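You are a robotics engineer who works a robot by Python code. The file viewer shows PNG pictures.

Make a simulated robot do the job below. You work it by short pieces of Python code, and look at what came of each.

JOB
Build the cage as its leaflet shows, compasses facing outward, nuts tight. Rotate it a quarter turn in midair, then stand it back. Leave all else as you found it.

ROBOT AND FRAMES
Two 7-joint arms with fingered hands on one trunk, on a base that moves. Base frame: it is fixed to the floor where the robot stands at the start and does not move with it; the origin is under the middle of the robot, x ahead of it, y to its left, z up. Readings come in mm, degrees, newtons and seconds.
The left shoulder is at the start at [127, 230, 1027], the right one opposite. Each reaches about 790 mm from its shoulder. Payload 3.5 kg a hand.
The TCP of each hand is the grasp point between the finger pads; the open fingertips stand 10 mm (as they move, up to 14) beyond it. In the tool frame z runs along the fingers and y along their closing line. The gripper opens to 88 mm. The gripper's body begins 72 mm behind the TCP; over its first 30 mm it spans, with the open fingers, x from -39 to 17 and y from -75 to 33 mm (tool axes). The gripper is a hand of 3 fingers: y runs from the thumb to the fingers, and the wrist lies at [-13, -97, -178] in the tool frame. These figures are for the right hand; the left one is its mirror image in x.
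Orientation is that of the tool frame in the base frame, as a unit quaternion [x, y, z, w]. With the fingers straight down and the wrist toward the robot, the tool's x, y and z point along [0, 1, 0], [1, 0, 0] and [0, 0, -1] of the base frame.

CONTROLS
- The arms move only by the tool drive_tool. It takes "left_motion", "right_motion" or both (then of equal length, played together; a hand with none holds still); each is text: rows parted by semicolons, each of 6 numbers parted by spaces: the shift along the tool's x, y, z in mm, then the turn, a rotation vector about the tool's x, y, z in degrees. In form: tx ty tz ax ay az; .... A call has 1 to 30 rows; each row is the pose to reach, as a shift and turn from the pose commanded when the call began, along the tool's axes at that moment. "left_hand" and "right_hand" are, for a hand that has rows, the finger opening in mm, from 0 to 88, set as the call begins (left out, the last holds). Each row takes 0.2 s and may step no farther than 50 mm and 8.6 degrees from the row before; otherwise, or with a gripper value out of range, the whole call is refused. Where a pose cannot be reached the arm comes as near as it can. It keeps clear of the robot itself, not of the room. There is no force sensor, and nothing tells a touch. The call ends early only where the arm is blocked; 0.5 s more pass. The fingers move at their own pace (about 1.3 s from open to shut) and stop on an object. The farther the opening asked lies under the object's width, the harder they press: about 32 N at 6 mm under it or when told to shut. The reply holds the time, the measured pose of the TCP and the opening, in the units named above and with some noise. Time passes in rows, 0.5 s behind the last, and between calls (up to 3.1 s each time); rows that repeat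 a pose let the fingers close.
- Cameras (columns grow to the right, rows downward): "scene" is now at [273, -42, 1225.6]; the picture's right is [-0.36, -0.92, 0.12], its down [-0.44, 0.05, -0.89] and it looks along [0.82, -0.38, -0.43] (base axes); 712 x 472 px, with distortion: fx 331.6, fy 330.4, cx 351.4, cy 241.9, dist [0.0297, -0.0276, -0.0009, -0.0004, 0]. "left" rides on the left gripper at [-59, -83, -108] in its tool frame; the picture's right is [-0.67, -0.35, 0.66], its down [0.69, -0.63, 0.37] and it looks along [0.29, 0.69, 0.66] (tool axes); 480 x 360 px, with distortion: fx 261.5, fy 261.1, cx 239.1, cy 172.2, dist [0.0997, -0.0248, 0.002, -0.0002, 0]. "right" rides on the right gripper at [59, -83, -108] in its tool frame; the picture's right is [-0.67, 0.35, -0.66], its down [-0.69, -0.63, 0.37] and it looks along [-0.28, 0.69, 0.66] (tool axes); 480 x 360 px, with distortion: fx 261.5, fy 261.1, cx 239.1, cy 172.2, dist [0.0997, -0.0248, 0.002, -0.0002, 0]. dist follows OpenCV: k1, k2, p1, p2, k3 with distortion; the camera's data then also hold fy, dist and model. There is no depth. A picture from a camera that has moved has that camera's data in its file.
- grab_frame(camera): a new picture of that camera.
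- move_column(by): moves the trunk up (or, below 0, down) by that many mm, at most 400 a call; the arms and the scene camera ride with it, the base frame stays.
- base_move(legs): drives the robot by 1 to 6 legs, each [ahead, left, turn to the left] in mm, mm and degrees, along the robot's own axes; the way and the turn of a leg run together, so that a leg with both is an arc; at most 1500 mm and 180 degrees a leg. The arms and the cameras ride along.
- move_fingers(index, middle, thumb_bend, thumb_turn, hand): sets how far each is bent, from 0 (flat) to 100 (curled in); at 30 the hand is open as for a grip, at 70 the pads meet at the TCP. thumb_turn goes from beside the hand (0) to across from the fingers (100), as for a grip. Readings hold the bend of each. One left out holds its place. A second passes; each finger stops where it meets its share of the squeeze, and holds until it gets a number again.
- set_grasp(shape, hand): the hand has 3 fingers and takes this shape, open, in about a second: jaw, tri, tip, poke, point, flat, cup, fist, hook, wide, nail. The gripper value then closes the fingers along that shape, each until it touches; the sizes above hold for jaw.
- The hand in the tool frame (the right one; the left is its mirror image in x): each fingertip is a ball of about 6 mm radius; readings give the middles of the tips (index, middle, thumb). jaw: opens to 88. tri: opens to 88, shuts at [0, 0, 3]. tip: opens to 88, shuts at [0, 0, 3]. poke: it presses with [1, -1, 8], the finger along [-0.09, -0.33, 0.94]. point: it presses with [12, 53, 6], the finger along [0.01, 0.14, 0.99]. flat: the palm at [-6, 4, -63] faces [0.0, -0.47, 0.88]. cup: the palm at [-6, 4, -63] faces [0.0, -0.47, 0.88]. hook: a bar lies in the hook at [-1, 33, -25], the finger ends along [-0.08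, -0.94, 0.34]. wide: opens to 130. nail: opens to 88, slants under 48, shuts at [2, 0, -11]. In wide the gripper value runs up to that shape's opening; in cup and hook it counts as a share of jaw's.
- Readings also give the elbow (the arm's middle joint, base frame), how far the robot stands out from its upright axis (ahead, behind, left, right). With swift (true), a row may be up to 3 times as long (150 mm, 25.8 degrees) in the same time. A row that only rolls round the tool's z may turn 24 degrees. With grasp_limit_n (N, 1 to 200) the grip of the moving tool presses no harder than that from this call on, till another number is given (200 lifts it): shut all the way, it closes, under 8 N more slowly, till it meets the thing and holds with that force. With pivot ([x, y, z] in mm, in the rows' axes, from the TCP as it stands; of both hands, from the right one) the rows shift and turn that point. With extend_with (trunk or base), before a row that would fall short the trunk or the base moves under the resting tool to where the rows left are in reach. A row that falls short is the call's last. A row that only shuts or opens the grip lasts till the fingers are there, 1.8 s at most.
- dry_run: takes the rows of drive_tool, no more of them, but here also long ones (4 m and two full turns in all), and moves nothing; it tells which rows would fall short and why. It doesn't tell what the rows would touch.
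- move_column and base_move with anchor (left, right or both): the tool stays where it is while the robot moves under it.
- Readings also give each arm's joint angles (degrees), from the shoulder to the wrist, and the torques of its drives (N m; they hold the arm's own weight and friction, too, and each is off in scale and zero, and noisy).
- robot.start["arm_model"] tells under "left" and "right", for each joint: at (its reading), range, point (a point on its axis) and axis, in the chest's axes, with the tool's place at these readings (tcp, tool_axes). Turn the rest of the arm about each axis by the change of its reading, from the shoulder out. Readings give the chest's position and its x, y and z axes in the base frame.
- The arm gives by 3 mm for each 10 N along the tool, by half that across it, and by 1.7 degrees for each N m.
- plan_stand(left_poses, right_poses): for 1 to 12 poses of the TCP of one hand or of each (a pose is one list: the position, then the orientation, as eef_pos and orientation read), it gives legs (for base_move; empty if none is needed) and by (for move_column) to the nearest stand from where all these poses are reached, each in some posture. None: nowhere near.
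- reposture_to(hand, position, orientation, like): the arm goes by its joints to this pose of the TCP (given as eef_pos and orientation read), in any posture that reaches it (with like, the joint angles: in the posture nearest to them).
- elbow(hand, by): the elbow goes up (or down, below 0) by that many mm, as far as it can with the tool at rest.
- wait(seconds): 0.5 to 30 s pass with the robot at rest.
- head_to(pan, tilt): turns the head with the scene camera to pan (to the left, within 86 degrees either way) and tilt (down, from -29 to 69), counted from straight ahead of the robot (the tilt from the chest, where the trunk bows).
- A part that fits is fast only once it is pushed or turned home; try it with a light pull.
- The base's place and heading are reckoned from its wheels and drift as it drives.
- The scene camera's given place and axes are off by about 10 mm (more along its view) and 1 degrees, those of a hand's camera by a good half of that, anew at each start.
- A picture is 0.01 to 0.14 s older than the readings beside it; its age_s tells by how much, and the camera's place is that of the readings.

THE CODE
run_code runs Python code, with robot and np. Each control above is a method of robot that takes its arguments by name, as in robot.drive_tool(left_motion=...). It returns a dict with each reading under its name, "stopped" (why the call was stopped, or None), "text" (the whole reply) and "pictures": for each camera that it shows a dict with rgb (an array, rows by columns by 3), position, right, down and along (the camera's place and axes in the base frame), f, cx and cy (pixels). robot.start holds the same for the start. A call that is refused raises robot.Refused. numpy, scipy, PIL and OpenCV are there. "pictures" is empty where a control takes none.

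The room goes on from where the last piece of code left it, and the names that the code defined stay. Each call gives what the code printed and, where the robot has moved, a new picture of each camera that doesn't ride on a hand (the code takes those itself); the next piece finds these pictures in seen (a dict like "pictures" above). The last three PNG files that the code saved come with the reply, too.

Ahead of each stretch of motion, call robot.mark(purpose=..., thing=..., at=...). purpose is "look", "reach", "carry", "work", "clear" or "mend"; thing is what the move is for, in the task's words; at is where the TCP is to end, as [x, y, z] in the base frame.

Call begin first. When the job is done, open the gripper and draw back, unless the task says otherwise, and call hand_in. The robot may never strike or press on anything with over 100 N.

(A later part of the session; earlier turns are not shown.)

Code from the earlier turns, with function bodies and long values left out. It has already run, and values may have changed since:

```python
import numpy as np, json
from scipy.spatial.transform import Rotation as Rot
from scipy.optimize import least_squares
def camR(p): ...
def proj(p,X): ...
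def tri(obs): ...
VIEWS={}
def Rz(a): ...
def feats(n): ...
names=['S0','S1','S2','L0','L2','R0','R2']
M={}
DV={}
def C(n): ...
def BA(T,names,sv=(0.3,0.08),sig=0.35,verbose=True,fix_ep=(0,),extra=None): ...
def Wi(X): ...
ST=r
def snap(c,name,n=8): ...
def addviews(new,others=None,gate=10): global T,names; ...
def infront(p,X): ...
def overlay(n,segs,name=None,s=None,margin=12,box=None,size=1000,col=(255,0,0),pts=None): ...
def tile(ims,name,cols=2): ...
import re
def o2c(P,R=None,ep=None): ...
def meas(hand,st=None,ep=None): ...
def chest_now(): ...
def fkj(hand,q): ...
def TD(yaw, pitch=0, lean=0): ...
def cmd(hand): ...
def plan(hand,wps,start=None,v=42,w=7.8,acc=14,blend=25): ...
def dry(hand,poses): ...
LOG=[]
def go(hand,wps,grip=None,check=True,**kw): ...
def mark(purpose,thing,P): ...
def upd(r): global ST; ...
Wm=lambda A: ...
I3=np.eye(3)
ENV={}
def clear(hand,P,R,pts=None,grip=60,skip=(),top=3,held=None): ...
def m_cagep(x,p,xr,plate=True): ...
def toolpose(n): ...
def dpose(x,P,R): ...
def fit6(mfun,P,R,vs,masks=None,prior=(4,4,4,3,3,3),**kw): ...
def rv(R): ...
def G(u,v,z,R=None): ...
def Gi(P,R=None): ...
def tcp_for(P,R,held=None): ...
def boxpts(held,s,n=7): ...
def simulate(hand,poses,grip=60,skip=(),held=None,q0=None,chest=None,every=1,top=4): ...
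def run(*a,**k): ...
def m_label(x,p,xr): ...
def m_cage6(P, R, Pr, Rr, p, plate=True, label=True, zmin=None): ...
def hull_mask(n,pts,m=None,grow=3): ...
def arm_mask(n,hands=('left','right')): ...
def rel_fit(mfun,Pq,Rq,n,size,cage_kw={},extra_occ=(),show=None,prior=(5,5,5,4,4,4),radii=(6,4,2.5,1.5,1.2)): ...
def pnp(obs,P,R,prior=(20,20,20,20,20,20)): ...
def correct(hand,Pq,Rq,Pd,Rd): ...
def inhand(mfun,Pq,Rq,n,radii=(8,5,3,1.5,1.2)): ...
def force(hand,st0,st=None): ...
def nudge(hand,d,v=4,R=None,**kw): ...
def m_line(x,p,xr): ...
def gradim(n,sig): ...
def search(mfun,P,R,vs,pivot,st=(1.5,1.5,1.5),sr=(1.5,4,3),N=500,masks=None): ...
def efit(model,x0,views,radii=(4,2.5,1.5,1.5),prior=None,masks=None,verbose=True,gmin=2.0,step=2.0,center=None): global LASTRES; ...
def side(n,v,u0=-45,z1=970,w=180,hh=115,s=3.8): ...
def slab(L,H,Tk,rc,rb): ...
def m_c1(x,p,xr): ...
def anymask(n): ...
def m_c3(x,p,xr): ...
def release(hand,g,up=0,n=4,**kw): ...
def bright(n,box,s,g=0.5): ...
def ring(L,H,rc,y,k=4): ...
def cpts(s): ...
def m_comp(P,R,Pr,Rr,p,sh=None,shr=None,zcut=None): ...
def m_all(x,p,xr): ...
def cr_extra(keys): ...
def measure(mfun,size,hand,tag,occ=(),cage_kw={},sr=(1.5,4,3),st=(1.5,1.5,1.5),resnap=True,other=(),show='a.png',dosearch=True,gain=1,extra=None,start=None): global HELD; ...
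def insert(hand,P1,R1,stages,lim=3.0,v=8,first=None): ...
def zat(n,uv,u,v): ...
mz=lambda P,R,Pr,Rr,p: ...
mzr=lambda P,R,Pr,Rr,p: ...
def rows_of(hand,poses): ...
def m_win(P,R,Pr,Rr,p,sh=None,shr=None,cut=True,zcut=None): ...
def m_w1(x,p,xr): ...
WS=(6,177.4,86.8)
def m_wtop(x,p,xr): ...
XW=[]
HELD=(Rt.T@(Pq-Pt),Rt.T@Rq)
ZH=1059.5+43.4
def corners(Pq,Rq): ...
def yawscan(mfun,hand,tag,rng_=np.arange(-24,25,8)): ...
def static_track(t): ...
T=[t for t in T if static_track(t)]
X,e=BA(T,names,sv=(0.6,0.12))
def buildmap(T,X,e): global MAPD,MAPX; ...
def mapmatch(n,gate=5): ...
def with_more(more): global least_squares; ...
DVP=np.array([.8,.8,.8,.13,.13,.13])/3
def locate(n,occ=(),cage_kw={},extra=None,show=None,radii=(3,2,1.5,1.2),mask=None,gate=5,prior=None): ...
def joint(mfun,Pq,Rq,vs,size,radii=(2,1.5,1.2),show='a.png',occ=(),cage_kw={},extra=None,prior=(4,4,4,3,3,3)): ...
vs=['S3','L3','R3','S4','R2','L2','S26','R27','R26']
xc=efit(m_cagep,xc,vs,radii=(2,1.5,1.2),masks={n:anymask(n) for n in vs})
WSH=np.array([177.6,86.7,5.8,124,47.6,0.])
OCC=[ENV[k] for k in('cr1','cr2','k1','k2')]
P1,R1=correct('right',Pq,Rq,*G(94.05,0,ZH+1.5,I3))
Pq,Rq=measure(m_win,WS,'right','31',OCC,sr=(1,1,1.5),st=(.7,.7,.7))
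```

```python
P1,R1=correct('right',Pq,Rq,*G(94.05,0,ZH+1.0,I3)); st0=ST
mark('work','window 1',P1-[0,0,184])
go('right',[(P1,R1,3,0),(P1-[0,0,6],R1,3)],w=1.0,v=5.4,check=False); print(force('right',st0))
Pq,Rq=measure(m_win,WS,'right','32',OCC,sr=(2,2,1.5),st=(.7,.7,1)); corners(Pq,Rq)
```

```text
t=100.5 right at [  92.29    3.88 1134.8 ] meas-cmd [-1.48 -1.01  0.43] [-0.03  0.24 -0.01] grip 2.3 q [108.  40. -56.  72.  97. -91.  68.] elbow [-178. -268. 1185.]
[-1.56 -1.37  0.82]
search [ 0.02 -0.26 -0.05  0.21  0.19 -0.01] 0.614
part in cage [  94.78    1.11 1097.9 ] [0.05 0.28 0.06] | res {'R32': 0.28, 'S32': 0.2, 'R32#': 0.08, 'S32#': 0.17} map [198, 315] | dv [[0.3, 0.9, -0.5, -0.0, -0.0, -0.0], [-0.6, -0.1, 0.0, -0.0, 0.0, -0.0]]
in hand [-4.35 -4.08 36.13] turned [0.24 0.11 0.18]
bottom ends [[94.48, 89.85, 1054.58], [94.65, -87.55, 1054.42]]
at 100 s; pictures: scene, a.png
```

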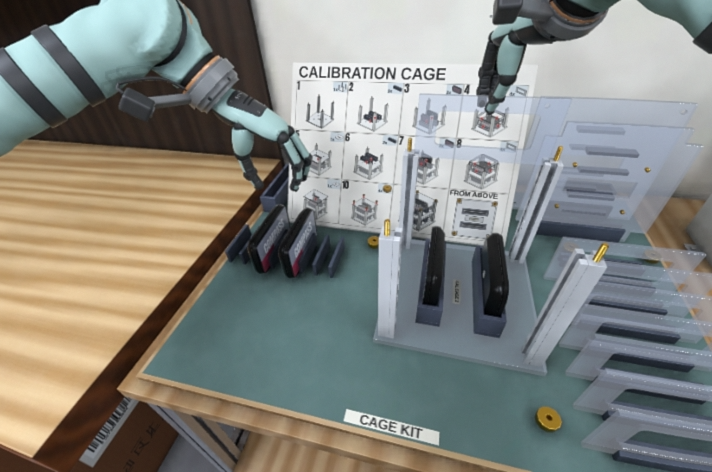

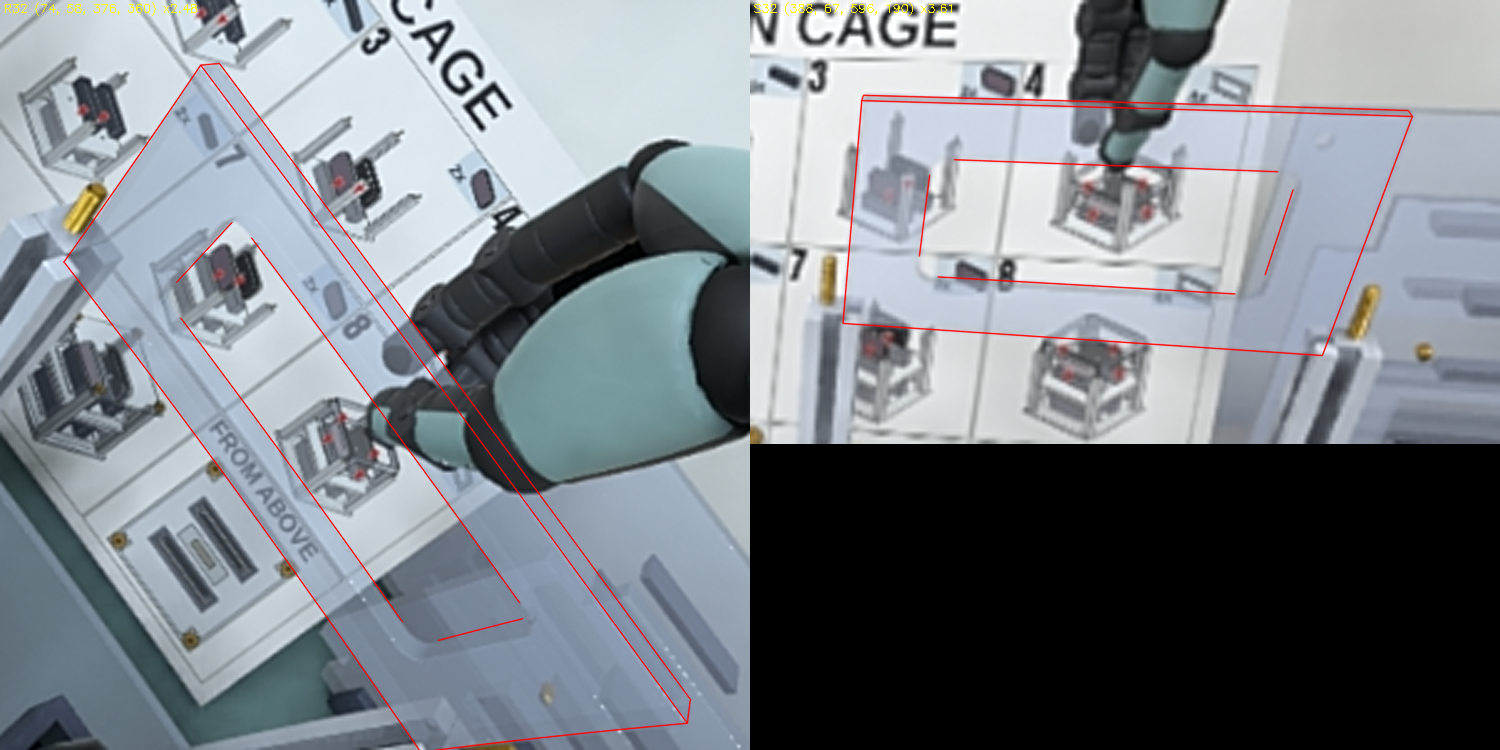

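```python
def now_clear(hand,grip=8,skip=('table','base')):
    P,R=meas(hand); cp_,cR=chest_now(); pts=fkj(hand,np.array(ST[hand+'_joint angles']))[2]@cR.T+cp_; return clear(hand,P,R,pts,grip,skip,top=3)
P1,R1=correct('right',Pq,Rq,*G(94.1,0.2,1097.9,I3)); st0=ST; D=1097.9-(877.1+43.4)
go('right',[(P1-[0,0,110],R1)],v=22,check=False); print(now_clear('right'))
simulate('right',plan('right',[(P1-[0,0,D+1],R1)]),8,skip=('table','base'))
assert (meas('right')[0]-cmd('right')[0])[2]<3
go('right',[(P1-[0,0,D-8],R1,22),(P1-[0,0,D+1.5],R1,5)],check=False); print(now_clear('right'))
Pq,Rq=measure(m_win,WS,'right','33',OCC,sr=(2,2,1.5),st=(1,1,2)); corners(Pq,Rq)
```

```text
t=102.2 right at [  91.68    2.14 1026.1 ] meas-cmd [-1.24 -1.88  1.74] [ 0.13  0.28 -0.03] grip 4.3 q [ 96.  41. -59.  83.  84. -82.  72.] elbow [-174. -291. 1124.]
[(57, 'palm', 'postBR'), (59, 'thumb1', 'k1'), (60, 'palm', 'studBR')]
sim 4 rows, ik err 0.0 q [ 89.  39. -61.  84.  74. -75.  72.] elbow [-175. -292. 1083.] [(17, 'fore', 'studFR', 3), (21, 'thumb1', 'k1', 3), (22, 'fore', 'postFR', 3), (28, 'thumb1', 'k2', 2)]
t=103.9 right at [ 91.99   3.92 957.2 ] meas-cmd [-0.93 -0.1   1.74] [0.22 0.04 0.12] grip 4.3 q [ 89.  40. -61.  85.  74. -76.  73.] elbow [-175. -299. 1087.]
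[(15, 'fore', 'studFR'), (21, 'fore', 'postFR'), (21, 'thumb1', 'k1')]
search [-0.03 -0.75  1.2   0.01  0.21 -0.92] 0.626
part in cage [ 94.09   0.26 920.49] [-0.39  0.43 -1.3 ] | res {'R33': 0.24, 'S33': 0.32, 'R33#': 0.21, 'S33#': 0.17} map [47, 290] | dv [[0.3, -0.8, 0.2, 0.1, -0.1, -0.0], [-0.4, -0.1, -0.1, -0.0, 0.0, -0.0]]
in hand [-4.93 -3.82 35.91] turned [ 0.7  -0.61  1.39]
bottom ends [[95.77, 88.65, 876.49], [91.76, -88.71, 877.7]]
at 104 s; pictures: scene, a.png
```

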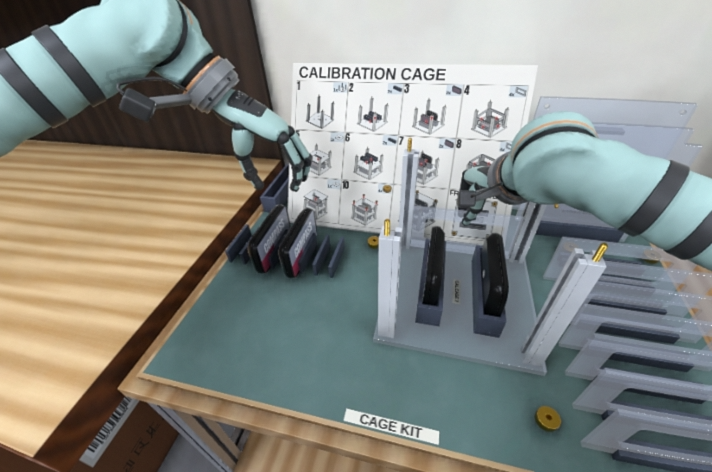

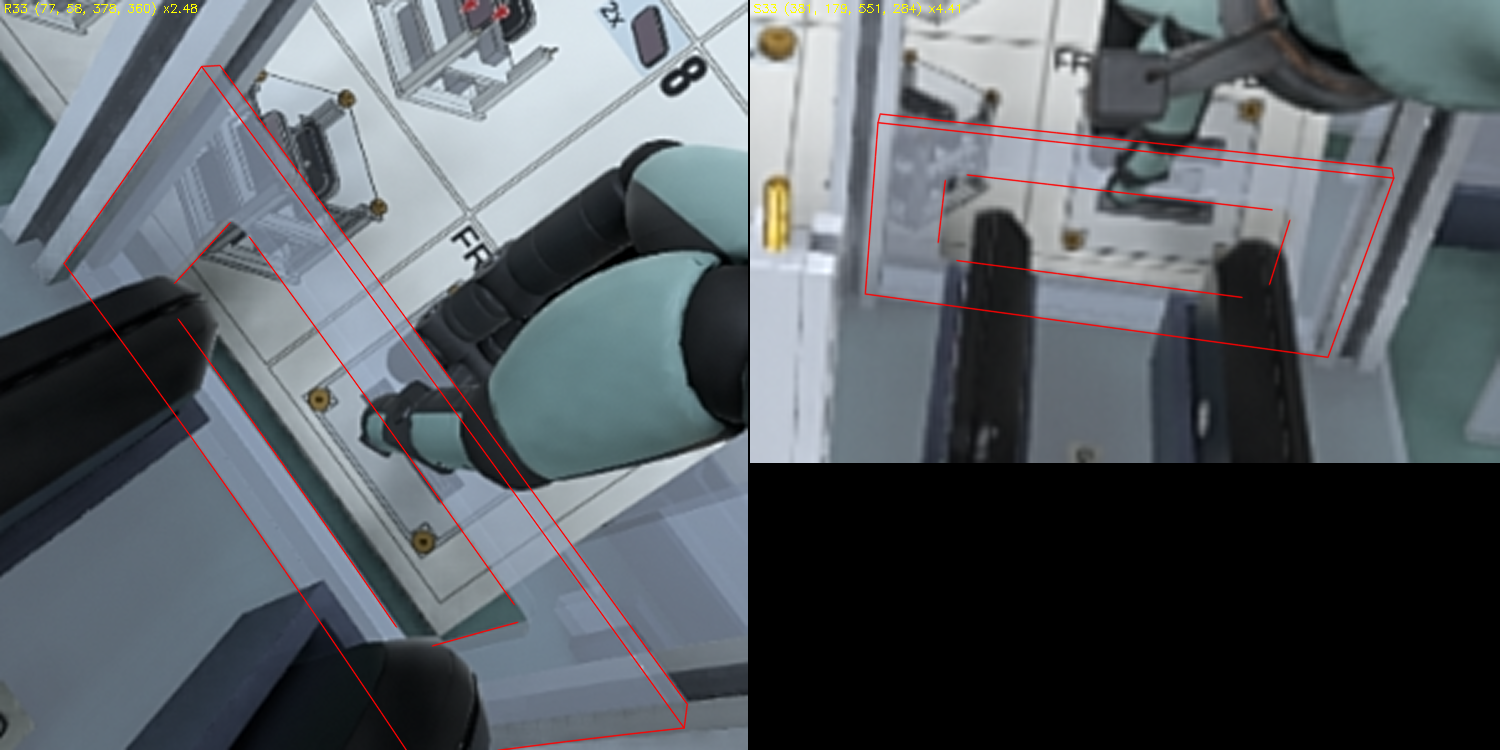

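```python
ENV['wB']=(G(94.05,0,920.5),Rz(xc[2]),np.array(WS))
def pick_window(i,via,thing,tag):
    global HELD,Pq,Rq
    w=ENV[f'win{i}']; gW=np.array([w[0][0]+1.5,w[0][1]+1,w[0][2]+37.3]); RW=TD(0.1)
    p=plan('right',via+[(gW+[0,0,55],RW),(gW,RW,15)],blend=30); simulate('right',p,24,skip=('table','base',f'win{i}')); assert dry('right',p)
    mark('reach',thing,gW); run(right=p)
    n='R'+tag; snap('right',n)
    Pq,Rq=search(m_win,w[0],Rz(.1),[n],w[0],st=(1.5,1.5,1),sr=(.3,.5,.5),N=200)
    Pq,Rq=fit6(m_win,Pq,Rq,[n],{n:arm_mask(n)},radii=(2,1.5),prior=(2,2,1,.3,.5,.5),verbose=False)
    Pt,Rt=toolpose(n); HELD=(Rt.T@(Pq-Pt),Rt.T@Rq); print('window in tool',HELD[0],rv(Rq)); overlay(n,m_win(Pq,Rq,Pq,Rq,C(n)),'b.png',size=700)
mark('clear','window 1',cmd('right')[0]+[0,0,60])
release('right',24,up=1,n=3); print(ST['right_shape'],ST['right_fingertips'])
P0,R0=cmd('right')
pick_window(7,[(P0+[0,0,40],R0),([35,-40,1025],TD(5)),([35,-150,1025],TD(0))],'window 2','34')
```

```text
t=105.0 right at [ 91.84   3.53 957.1 ] meas-cmd [-1.07 -0.49  0.64] [0.22 0.04 0.12] grip 21.6 q [ 89.  40. -61.  85.  74. -76.  73.] elbow [-175. -299. 1087.]
jaw [[1.9, 19.3, 4.1], [-11.0, 17.1, 2.6], [-0.9, -18.2, 2.6]]
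sim 14 rows, ik err 0.0 q [ 80.  66. -57.  95.  86. -83.  73.] elbow [-247. -418. 1101.] [(5, 'idx1', 'wB', 0), (12, 'thumb1', 'win6', 13), (13, 'mid0', 'postBR', 4), (14, 'idx0', 'postBR', 5)]
dry right 14 every row is in reach
t=108.8 right at [  69.26 -221.98  947.6 ] meas-cmd [-0.18  0.01 -1.3 ] [0.25 0.07 0.25] grip 23.4 q [ 81.  67. -59.  96.  86. -82.  74.] elbow [-248. -423. 1106.]
search [-0.7   0.25  0.01 -0.42 -0.69 -0.11] 0.686
window in tool [-1.54 -2.46 36.71] [ 0.25 -0.17  0.22]
at 109 s; pictures: scene, b.png
```

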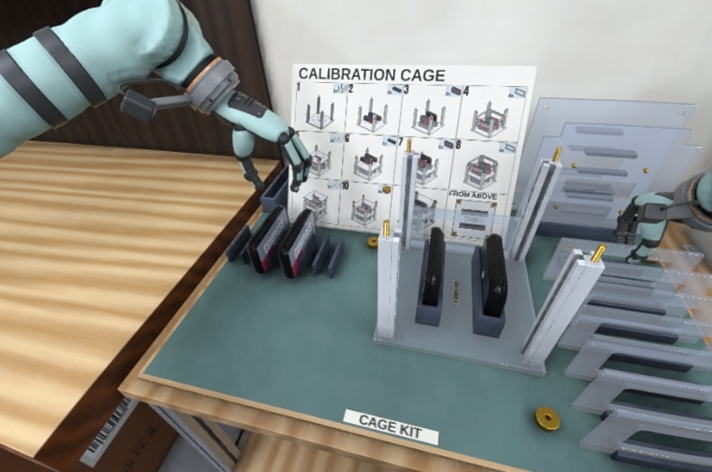

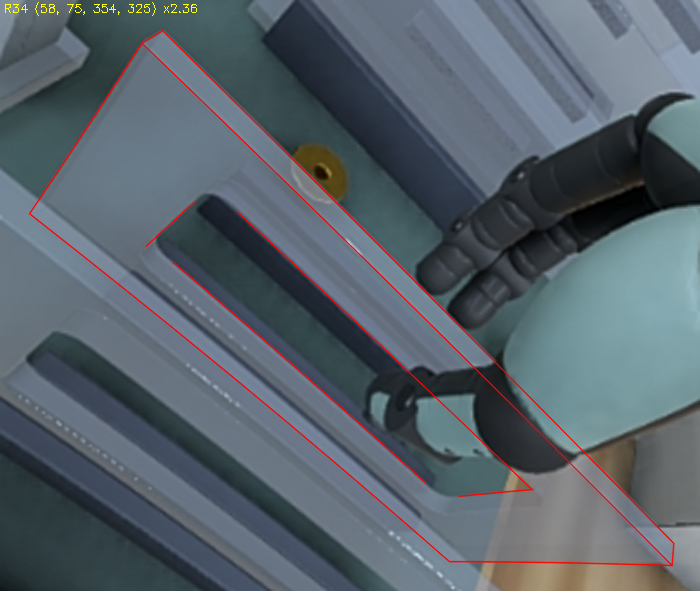

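```python
upd(robot.move_fingers(index=69.5,middle=68.5,thumb_bend=68.5,hand='right')); print(ST['right_fingertips'],ST['right_bend'],ST['right_gripper_width'])
snap('right','R35'); Pq,Rq,HELD=inhand(m_win,Pq,Rq,'R35',radii=(4,2.5,1.5)); print(HELD[0],rv(Rq))
overlay('R35',m_win(Pq,Rq,Pq,Rq,C('R35')),'b.png',size=700)
```

```text
[[5.2, 7.6, 3.2], [-8.7, 7.4, 3.6], [1.3, -9.9, 2.8]] [67.0, 67.0, 68.0, 100.0] 3.5
[-1.71 -1.55 36.62] [0.28 0.93 0.24]
at 110 s; pictures: scene, b.png
```

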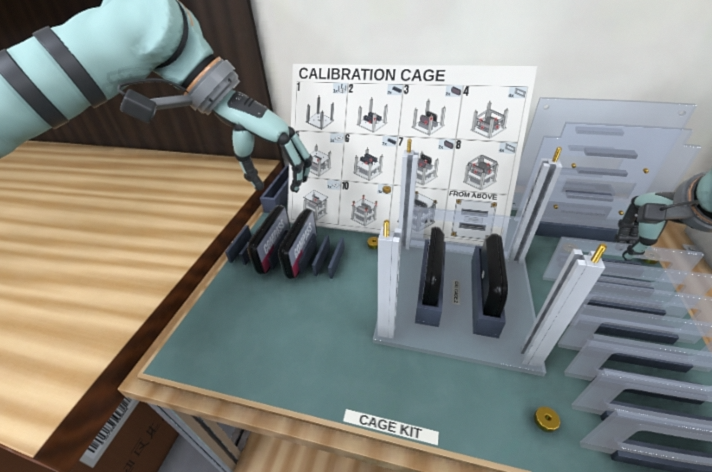

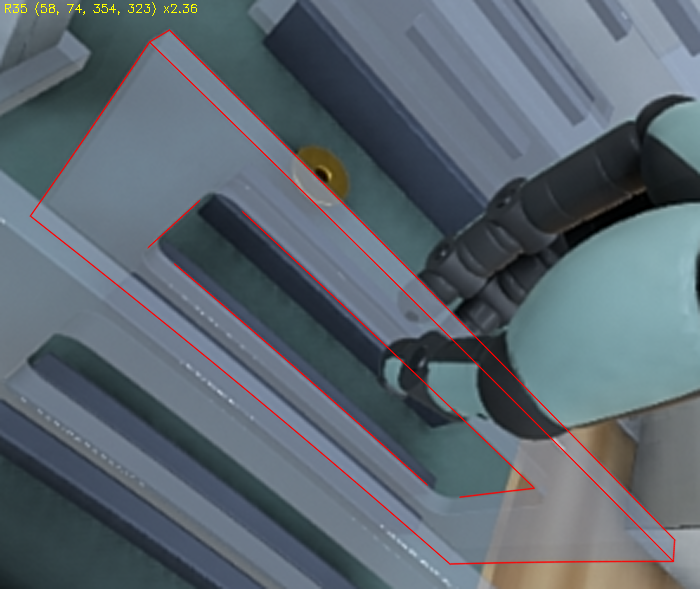

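```python
def carry_window(i,target,yaw,thing,tag,mid=None):
    global HELD,Pq,Rq
    ENV.pop(f'win{i}',None)
    Ph,Rh=tcp_for(*G(target[0],target[1],ZH+7,Rz(yaw))); P0,R0=cmd('right')
    wps=[(P0+[0,0,35],R0,15),([P0[0],P0[1],1185],None)]+(mid or [])+[([Ph[0],Ph[1]-5,1182],Rh),(Ph,Rh,15)]
    p=plan('right',wps,blend=25,w=7)
    simulate('right',p,8,skip=('table','base'),held=boxpts(HELD,WS),top=6); assert dry('right',p)
    mark('carry',thing,Ph); return p
p=carry_window(7,(0,94.05),90,'window 2','36')
run(right=p[:3]); print(ST['right_fingertips'],ST['right_bend'])
snap('right','R36'); Pt,Rt=toolpose('R36'); Pq,Rq=search(m_win,Pt+Rt@HELD[0],Rt@HELD[1],['R36'],Pt,sr=(3,3,4))
Pq,Rq,H=inhand(m_win,Pq,Rq,'R36',radii=(2,1.5)); print(H[0],rv(H[1]@HELD[1].T)); overlay('R36',m_win(Pq,Rq,Pq,Rq,C('R36')),'b.png',size=700)
```

```text
sim 24 rows, ik err 0.0 q [ 112.   21.  -41.   47.  134. -111.    1.] elbow [-173. -171. 1184.] [(5, 'held', 'studFL', 22), (6, 'held', 'studBL', 22), (8, 'held', 'postBL', 23), (8, 'held', 'postFL', 23), (22, 'held', 'studBR', 14), (23, 'thumb1', 'win6', 0)]
dry right 24 every row is in reach
t=110.7 right at [  68.86 -221.13  993.8 ] meas-cmd [-0.59  0.86  1.02] [0.26 0.23 0.25] grip 0.9 q [ 86.  68. -58.  95.  92. -87.  73.] elbow [-250. -419. 1128.]
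[[4.7, 6.5, 4.5], [-8.7, 7.4, 3.6], [1.3, -7.8, 3.1]] [68.0, 68.0, 69.0, 100.0]
search [-2.76 -0.72 -0.88 -0.14  0.92  1.21] 0.534
[-1.87 -3.51 40.67] [ 1.57  0.22 -0.06]
at 111 s; pictures: scene, b.png
```

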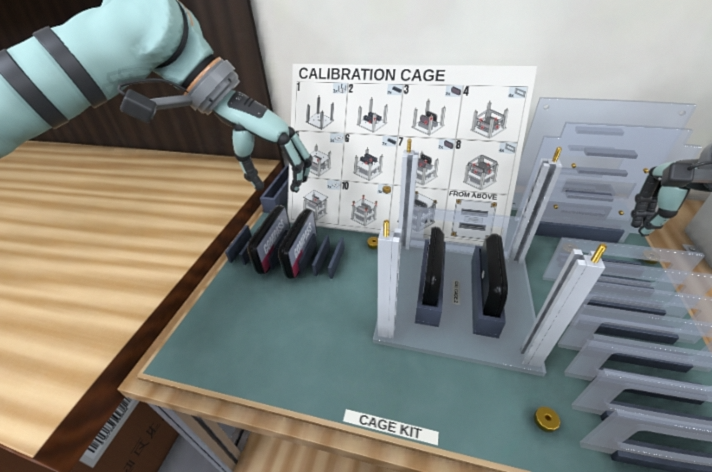

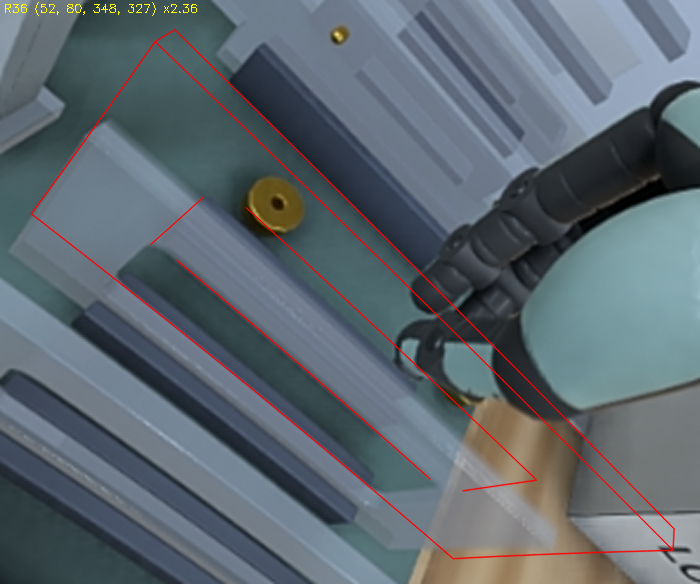

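```python
w7=(np.array([XW[6][0],XW[6][1],911.6]),Rz(.1))
Pq,Rq=search(m_win,*w7,['R36'],w7[0],st=(1.5,1.5,1),sr=(.3,1,.5),N=200); Pq,Rq=fit6(m_win,Pq,Rq,['R36'],{'R36':arm_mask('R36')},radii=(2,1.5),prior=(2,2,1,.3,.5,.5)); print(Pq,rv(Rq))
gW=np.array([Pq[0]+1.2,Pq[1]+1,w7[0][2]+37.3]); mark('mend','window 2',gW)
P0,R0=cmd('right'); p=plan('right',[(gW,R0,12)]); run(right=[(P0,R0)]+p,rg=22)
upd(robot.move_fingers(index=77,middle=72.5,thumb_bend=75,hand='right')); print(ST['right_fingertips'],ST['right_bend'],ST['right_gripper_width'])
snap('right','R37'); Pq,Rq,HELD=inhand(m_win,Pq,Rq,'R37',radii=(4,2.5,1.5)); print(HELD[0],rv(Rq))
overlay('R37',m_win(Pq,Rq,Pq,Rq,C('R37')),'b.png',size=700)
```

```text
search [-1.2   1.23 -0.32  0.06 -0.06 -0.11] 0.776
fit [-0.02 -0.03  1.07  0.29 -0.77  0.29] +- [0.09 0.05 0.22 0.1  0.06 0.06] {'R36': (440, 0.1)}
[  66.72 -221.79  912.35] [ 0.35 -0.83  0.28]
t=113.1 right at [  68.38 -220.97  947.5 ] meas-cmd [ 0.46 -0.18 -1.4 ] [0.25 0.07 0.25] grip 19.9 q [ 81.  67. -59.  96.  86. -82.  74.] elbow [-251. -424. 1108.]
[[6.3, 5.6, 0.6], [-5.9, 4.3, 2.2], [2.1, -6.9, 3.5]] [71.0, 70.0, 70.0, 100.0] 0.2
[-1.75 -1.18 36.88] [ 0.27 -0.59 -0.18]
at 114 s; pictures: scene, b.png
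```

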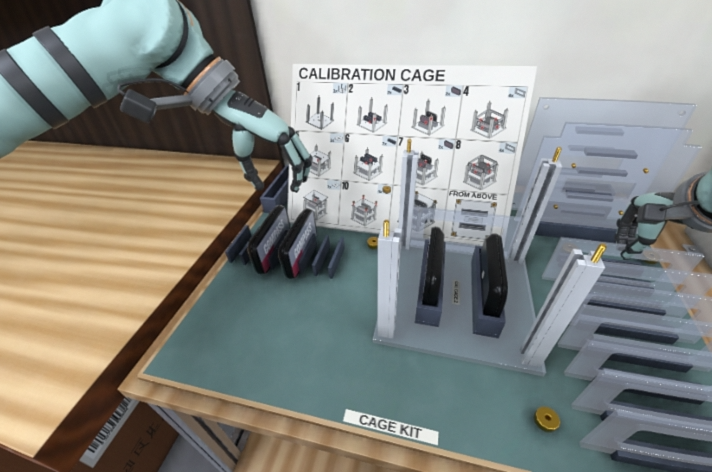

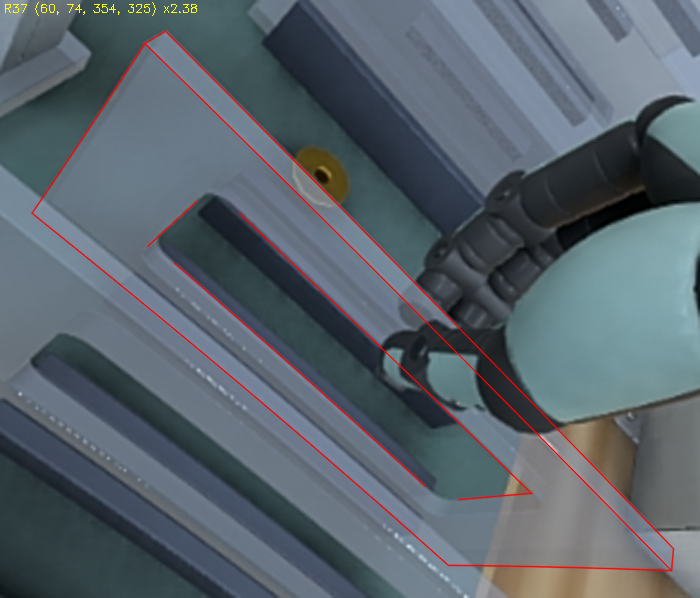

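```python
p=carry_window(7,(0,94.05),90,'window 2','36')
run(right=p[:3]); print(ST['right_fingertips'],ST['right_bend'])
def handcheck(mfun,hand,tag,sr=(4,4,5),name='b.png'):
    global HELD
    n=hand[0].upper()+tag; snap(hand,n); Pt,Rt=toolpose(n); Pq,Rq=search(mfun,Pt+Rt@HELD[0],Rt@HELD[1],[n],Pt,sr=sr,N=900)
    Pq,Rq,H=inhand(mfun,Pq,Rq,n,radii=(2,1.5)); print('in hand',H[0],'turned',rv(H[1]@HELD[1].T),LASTRES); HELD=H
    overlay(n,mfun(Pq,Rq,Pq,Rq,C(n)),name,size=700); return Pq,Rq
Pq,Rq=handcheck(m_win,'right','38')
```

```text
sim 25 rows, ik err 0.0 q [ 113.   20.  -41.   45.  135. -112.    1.] elbow [-176. -164. 1188.] [(5, 'held', 'studFL', 23), (6, 'held', 'studBL', 23), (8, 'held', 'postBL', 24), (8, 'held', 'postFL', 24), (21, 'thumb1', 'win6', 0), (22, 'held', 'studBR', 15)]
dry right 25 every row is in reach
t=115.1 right at [  68.7  -220.81  991.  ] meas-cmd [ 0.78 -0.01  0.69] [0.26 0.23 0.25] grip 0.2 q [ 86.  68. -58.  95.  92. -87.  74.] elbow [-249. -424. 1127.]
[[6.2, 4.8, 1.1], [-5.9, 4.3, 2.2], [2.9, -7.7, 3.0]] [71.0, 71.0, 70.0, 100.0]
search [-1.42  0.2   0.45  1.25 -5.32 -4.58] 0.832
in hand [-0.58  1.34 37.33] turned [-5.28  0.95  5.02] {'R38': (529, 0.13)}
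at 115 s; pictures: scene, b.png
```

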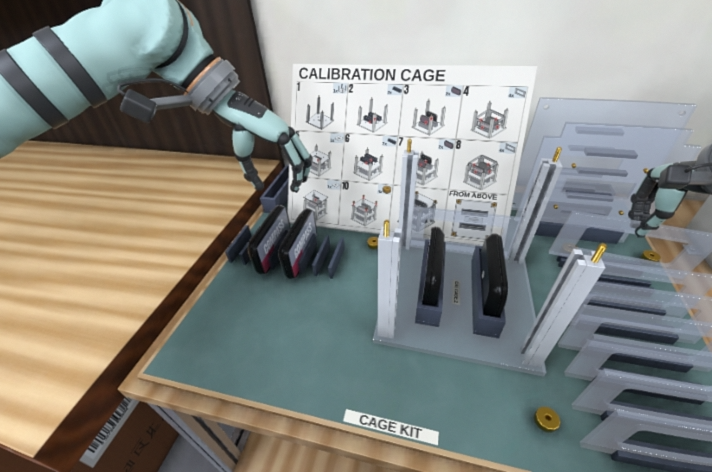

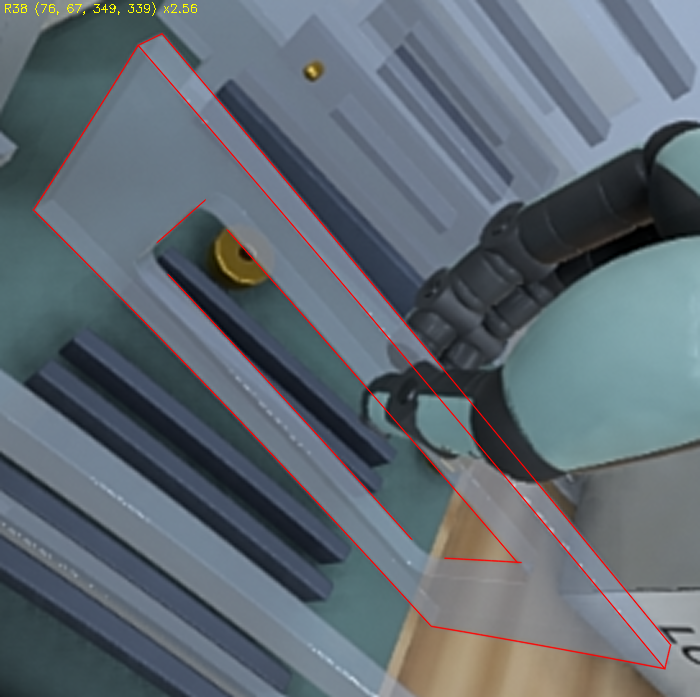

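```python
def carry2(target,yaw,thing,h=6):
    Ph,Rh=tcp_for(*G(target[0],target[1],ZH+h,Rz(yaw))); P0,R0=cmd('right')
    p=plan('right',[([P0[0],P0[1],1188],None),([Ph[0],Ph[1]-5,1183],Rh),(Ph,Rh,15)],blend=25,w=7)
    simulate('right',p,8,skip=('table','base'),held=boxpts(HELD,WS),top=6); assert dry('right',p)
    mark('carry',thing,Ph); run(right=p); print(ST['right_fingertips'],ST['right_bend'])
carry2((0,94.05),90,'window 2')
Pq,Rq=measure(m_win,WS,'right','39',OCC,sr=(2,2,3)); corners(Pq,Rq)
```

```text
sim 23 rows, ik err 0.0 q [ 118.   15.  -42.   34.  138. -120.   -4.] elbow [-187. -133. 1205.] [(5, 'held', 'studFL', 21), (6, 'held', 'studBL', 21), (7, 'held', 'postBL', 22), (7, 'held', 'postFL', 22), (24, 'held', 'studBR', 13), (30, 'held', 'postBR', 0)]
dry right 23 every row is in reach
t=120.2 right at [  -1.75   98.95 1148.8 ] meas-cmd [-0.72  0.11  1.4 ] [-0.09  0.15 -0.33] grip 0.2 q [ 117.   16.  -41.   37.  137. -120.   -1.] elbow [-184. -138. 1205.]
[[6.2, 4.8, 1.1], [-5.9, 4.3, 0.4], [2.9, -7.7, 3.0]] [72.0, 71.0, 70.0, 100.0]
search [ 0.73 -0.87  0.95  0.41  0.11 -0.91] 0.779
part in cage [  -1.09   95.   1112.32] [ 0.36 -0.61 88.54] | res {'R39': 0.08, 'S39': 0.17, 'R39#': 0.17, 'S39#': 0.17} map [38, 279] | dv [[0.6, 1.4, 0.3, -0.1, 0.0, -0.2], [-0.5, -0.0, 0.1, -0.0, 0.0, -0.0]]
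in hand [-0.48  0.92 36.7 ] turned [-0.56 -0.12  1.18]
bottom ends [[-89.64, 97.72, 1068.69], [87.7, 93.21, 1069.15]]
at 120 s; pictures: scene, a.png
```

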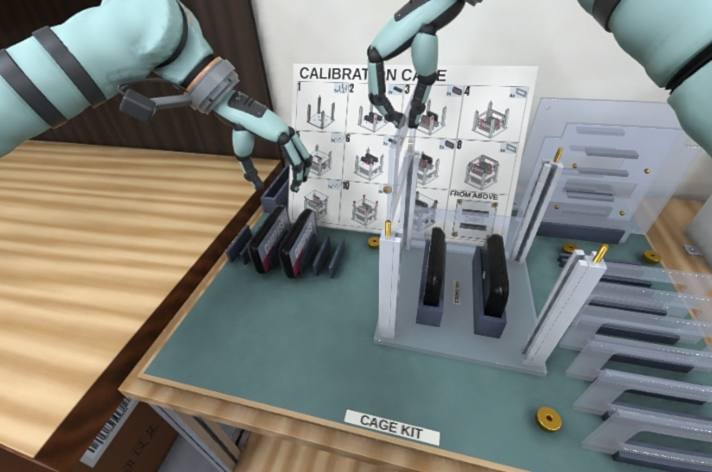

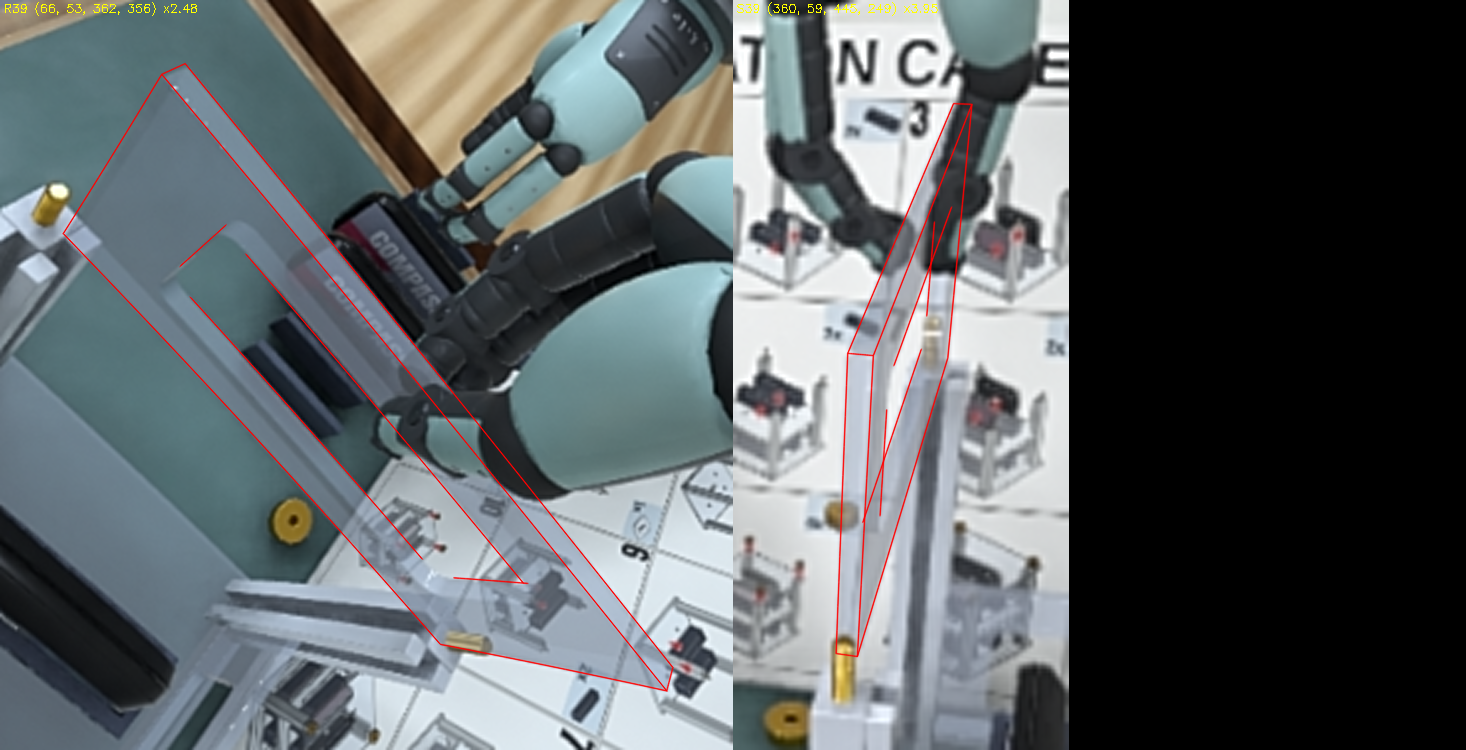

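```python
def werr(Pq,Rq,target,yaw):
    Pr,Rr=Gi(Pq,Rq); E=np.array([Rz(yaw).T@(Pr+Rr@[0,s*88.8,-43.4]-[target[0],target[1],0]) for s in(1,-1)])
    return E[:,0],E[:,1].mean(),E[:,2]
def enter_window(target,yaw,thing,tag,zb,other=()):
    global Pq,Rq
    for k in range(4):
        a,l,z=werr(Pq,Rq,target,yaw); print('  across',a,'along %.2f'%l,'height',z-1059.5)
        if np.abs(a).max()<1.0 and abs(l)<1.5 and z.max()<1063.5: break
        assert k<3,'no convergence'
        P1,R1=correct('right',Pq,Rq,*G(target[0],target[1],ZH+1.8,Rz(yaw)))
        go('right',[(P1,R1)],w=1.2,v=6.5,check=False,quiet=True)
        Pq,Rq=measure(m_win,WS,'right',f'{tag}_{k}',OCC,sr=(1,1,1.5),st=(.7,.7,.7),other=other)
    P1,R1=correct('right',Pq,Rq,*G(target[0],target[1],ZH+1.0,Rz(yaw)))
    mark('work',thing,P1-[0,0,1060.5-zb])
    go('right',[(P1,R1,3,0),(P1-[0,0,6],R1,3)],w=1.0,v=5.4,check=False)
    Pq,Rq=measure(m_win,WS,'right',f'{tag}_in',OCC,sr=(2,2,1.5),st=(.7,.7,1),other=other)
    a,l,z=werr(Pq,Rq,target,yaw); print('  across',a,'along %.2f'%l,'height',z-1059.5); return z.max()<1057
def slide_window(target,yaw,zb,do=True):
    z=Gi(Pq)[2]; P1,R1=correct('right',Pq,Rq,*G(target[0],target[1],z,Rz(yaw))); D=z-(zb+43.4)
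    p=plan('right',[(P1-[0,0,10],R1,10),(P1-[0,0,D-8],R1,22),(P1-[0,0,D+1.5],R1,5)],blend=6); simulate('right',p,8,skip=('table','base','wB','wL','wR','wF'))
    if do:
        k=len(p)//2; run(right=p[:k],quiet=True); g=(meas('right')[0]-cmd('right')[0]); print('halfway give',g,now_clear('right'))
        assert g[2]<4
        run(right=p[k:]); print(now_clear('right'),ST['right_fingertips'])
print(enter_window((0,94.05),90,'window 2','40',877.1))
slide_window((0,94.05),90,877.1,do=False)
```

```text
across [ 3.67 -0.84] along 0.97 height [9.19 9.65]
search [ 0.76 -0.05  0.18 -0.18  0.27  0.25] 0.767
part in cage [   0.33   92.96 1103.39] [-0.02 -0.05 90.36] | res {'R40_0': 0.08, 'S40_0': 0.2, 'R40_0#': 0.18, 'S40_0#': 0.17} map [42, 304] | dv [[0.9, 1.0, -0.1, -0.0, 0.1, -0.1], [-0.6, -0.0, 0.0, -0.0, 0.0, -0.0]]
in hand [-0.26  0.79 36.51] turned [-0.05 -0.04  0.05]
  across [-1.63 -0.52] along -0.36 height [0.43 0.56]
search [-0.17  0.47 -0.43 -0.   -0.48 -0.33] 0.756
part in cage [  -1.79   94.9  1104.52] [ 0.57  0.04 89.82] | res {'R40_1': 0.15, 'S40_1': 0.3, 'R40_1#': 0.2, 'S40_1#': 0.17} map [36, 276] | dv [[0.8, -1.6, -1.3, -0.1, 0.1, -0.0], [-0.4, -0.0, 0.0, 0.0, 0.0, -0.0]]
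in hand [-1.18  1.54 38.67] turned [-0.43  0.19 -0.02]
  across [1.39 0.83] along 2.08 height [2.22 1.02]
search [-0.07  0.58  0.55 -0.4  -0.43 -0.06] 0.763
part in cage [   1.81   94.27 1104.17] [-0.79  0.11 89.9 ] | res {'R40_2': 0.1, 'S40_2': 0.22, 'R40_2#': 0.18, 'S40_2#': 0.17} map [37, 293] | dv [[1.1, 0.2, 0.6, 0.0, 0.1, -0.0], [-0.5, -0.0, 0.1, -0.0, 0.0, -0.0]]
in hand [-1.12  1.11 37.12] turned [ 0.59 -0.2   0.05]
  across [-0.06 -0.37] along -2.14 height [0.6  1.95]
Traceback (most recent call last):
  File "code83", line 26, in <module>
    print(enter_window((0,94.05),90,'window 2','40',877.1))
          ~~~~~~~~~~~~^^^^^^^^^^^^^^^^^^^^^^^^^^^^^^^^^^^^
  File "code83", line 10, in enter_window
    assert k<3,'no convergence'
           ^^^
AssertionError: no convergence
at 123 s; pictures: scene, a.png
```

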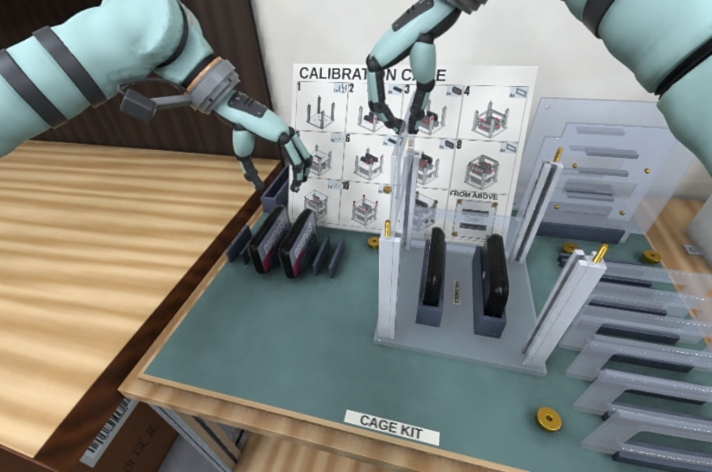

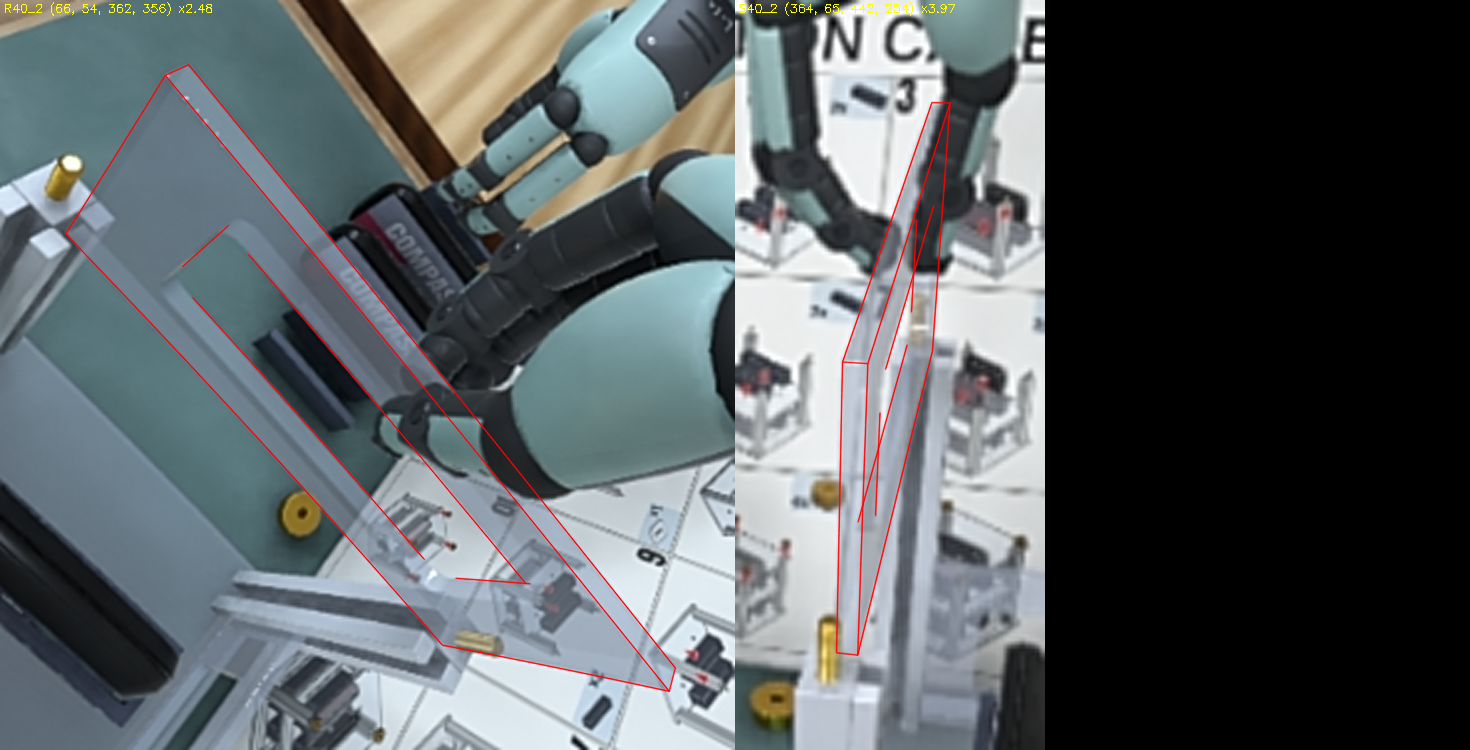

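```python
for n in('R39','R40_0','R40_1','R40_2'):
    locate(n,[(Pq,Rq,WS)]+OCC)
    Pt,Rt=toolpose(n); a,b,H=inhand(m_win,Pt+Rt@HELD[0],Rt@HELD[1],n,radii=(3,2,1.5,1.2))
    st=VIEWS[n]['st']; print('   in hand',H[0],rv(H[1]@HELD[1].T),'part',Gi(a),werr(a,b,(0,94.05),90),'tool-read',Pt-meas('right',st)[0], 'cam raw in tool',Rot.from_quat(st['right_orientation']).as_matrix().T@(VIEWS[n]['position']-np.array(st['right_eef_pos'])))
for l in LOG[-4:]: print(meas('right',l[0])[0],o2c(l[1]['right'][0]))
n='R40_2'; S_=m_cage6(*G(0,0,877.1,I3),*G(0,0,877.1,I3),C(n)); overlay(n,S_+m_win(a,b,a,b,C(n)),'a.png',box=(40,80,330,360),s=4.3,pts=VIEWS[n]['mm'][0])
```

```text
locate R39 [ 0.38  1.44  0.3  -0.07  0.05 -0.16] map pts 38 0.35218600029489266 {'R39': (851, 0.17)}
   in hand [-1.1   1.19 37.2 ] [ 0.02  0.05 -0.07] part [  -0.53   95.23 1111.68] (array([ 3.85, -0.71]), np.float64(0.38908069415856517), array([1068.01, 1068.54])) tool-read [-0.32  1.13  1.22] cam raw in tool [  59.75  -83.05 -108.38]
locate R40_0 [ 0.81  1.1  -0.06 -0.04  0.08 -0.11] map pts 42 0.41528766849191356 {'R40_0': (932, 0.18)}
   in hand [-1.16  1.16 37.19] [ 0.01 -0.   -0.02] part [   1.19   93.32 1102.62] (array([-1.38, -0.28]), np.float64(-1.2498857450599985), array([1059.1 , 1059.35])) tool-read [0.4  0.94 0.92] cam raw in tool [  58.98  -83.21 -107.57]
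locate R40_1 [ 0.54 -1.35 -1.32 -0.02  0.16  0.02] map pts 36 0.4288557564670441 {'R40_1': (724, 0.21)}
   in hand [-1.18  1.17 37.21] [-0.03  0.1  -0.07] part [  -1.74   94.52 1105.84] (array([0.64, 0.1 ]), np.float64(1.918437100665244), array([1062.8 , 1062.07])) tool-read [-3.22  0.25  2.37] cam raw in tool [  60.11  -84.11 -107.69]
locate R40_2 [ 1.07  0.24  0.64  0.03  0.1  -0.05] map pts 37 0.36532316787136665 {'R40_2': (945, 0.18)}
   in hand [-1.08  1.18 37.23] [ 0.07 -0.1   0.09] part [   1.77   94.29 1104.02] (array([ 0.05, -0.52]), np.float64(-2.1878061360779526), array([1059.76, 1061.49])) tool-read [-0.88  1.21  0.93] cam raw in tool [  59.97  -83.74 -107.79]
[  -1.75   98.95 1148.8 ] [  -1.03   98.84 1147.4 ]
[  -0.79   97.63 1140.  ] [   0.11   98.25 1139.76]
[   0.04   99.54 1141.8 ] [  -0.17   99.36 1141.07]
[   0.94   98.63 1141.4 ] [   1.37   98.72 1141.25]
at 123 s; pictures: a.png
```

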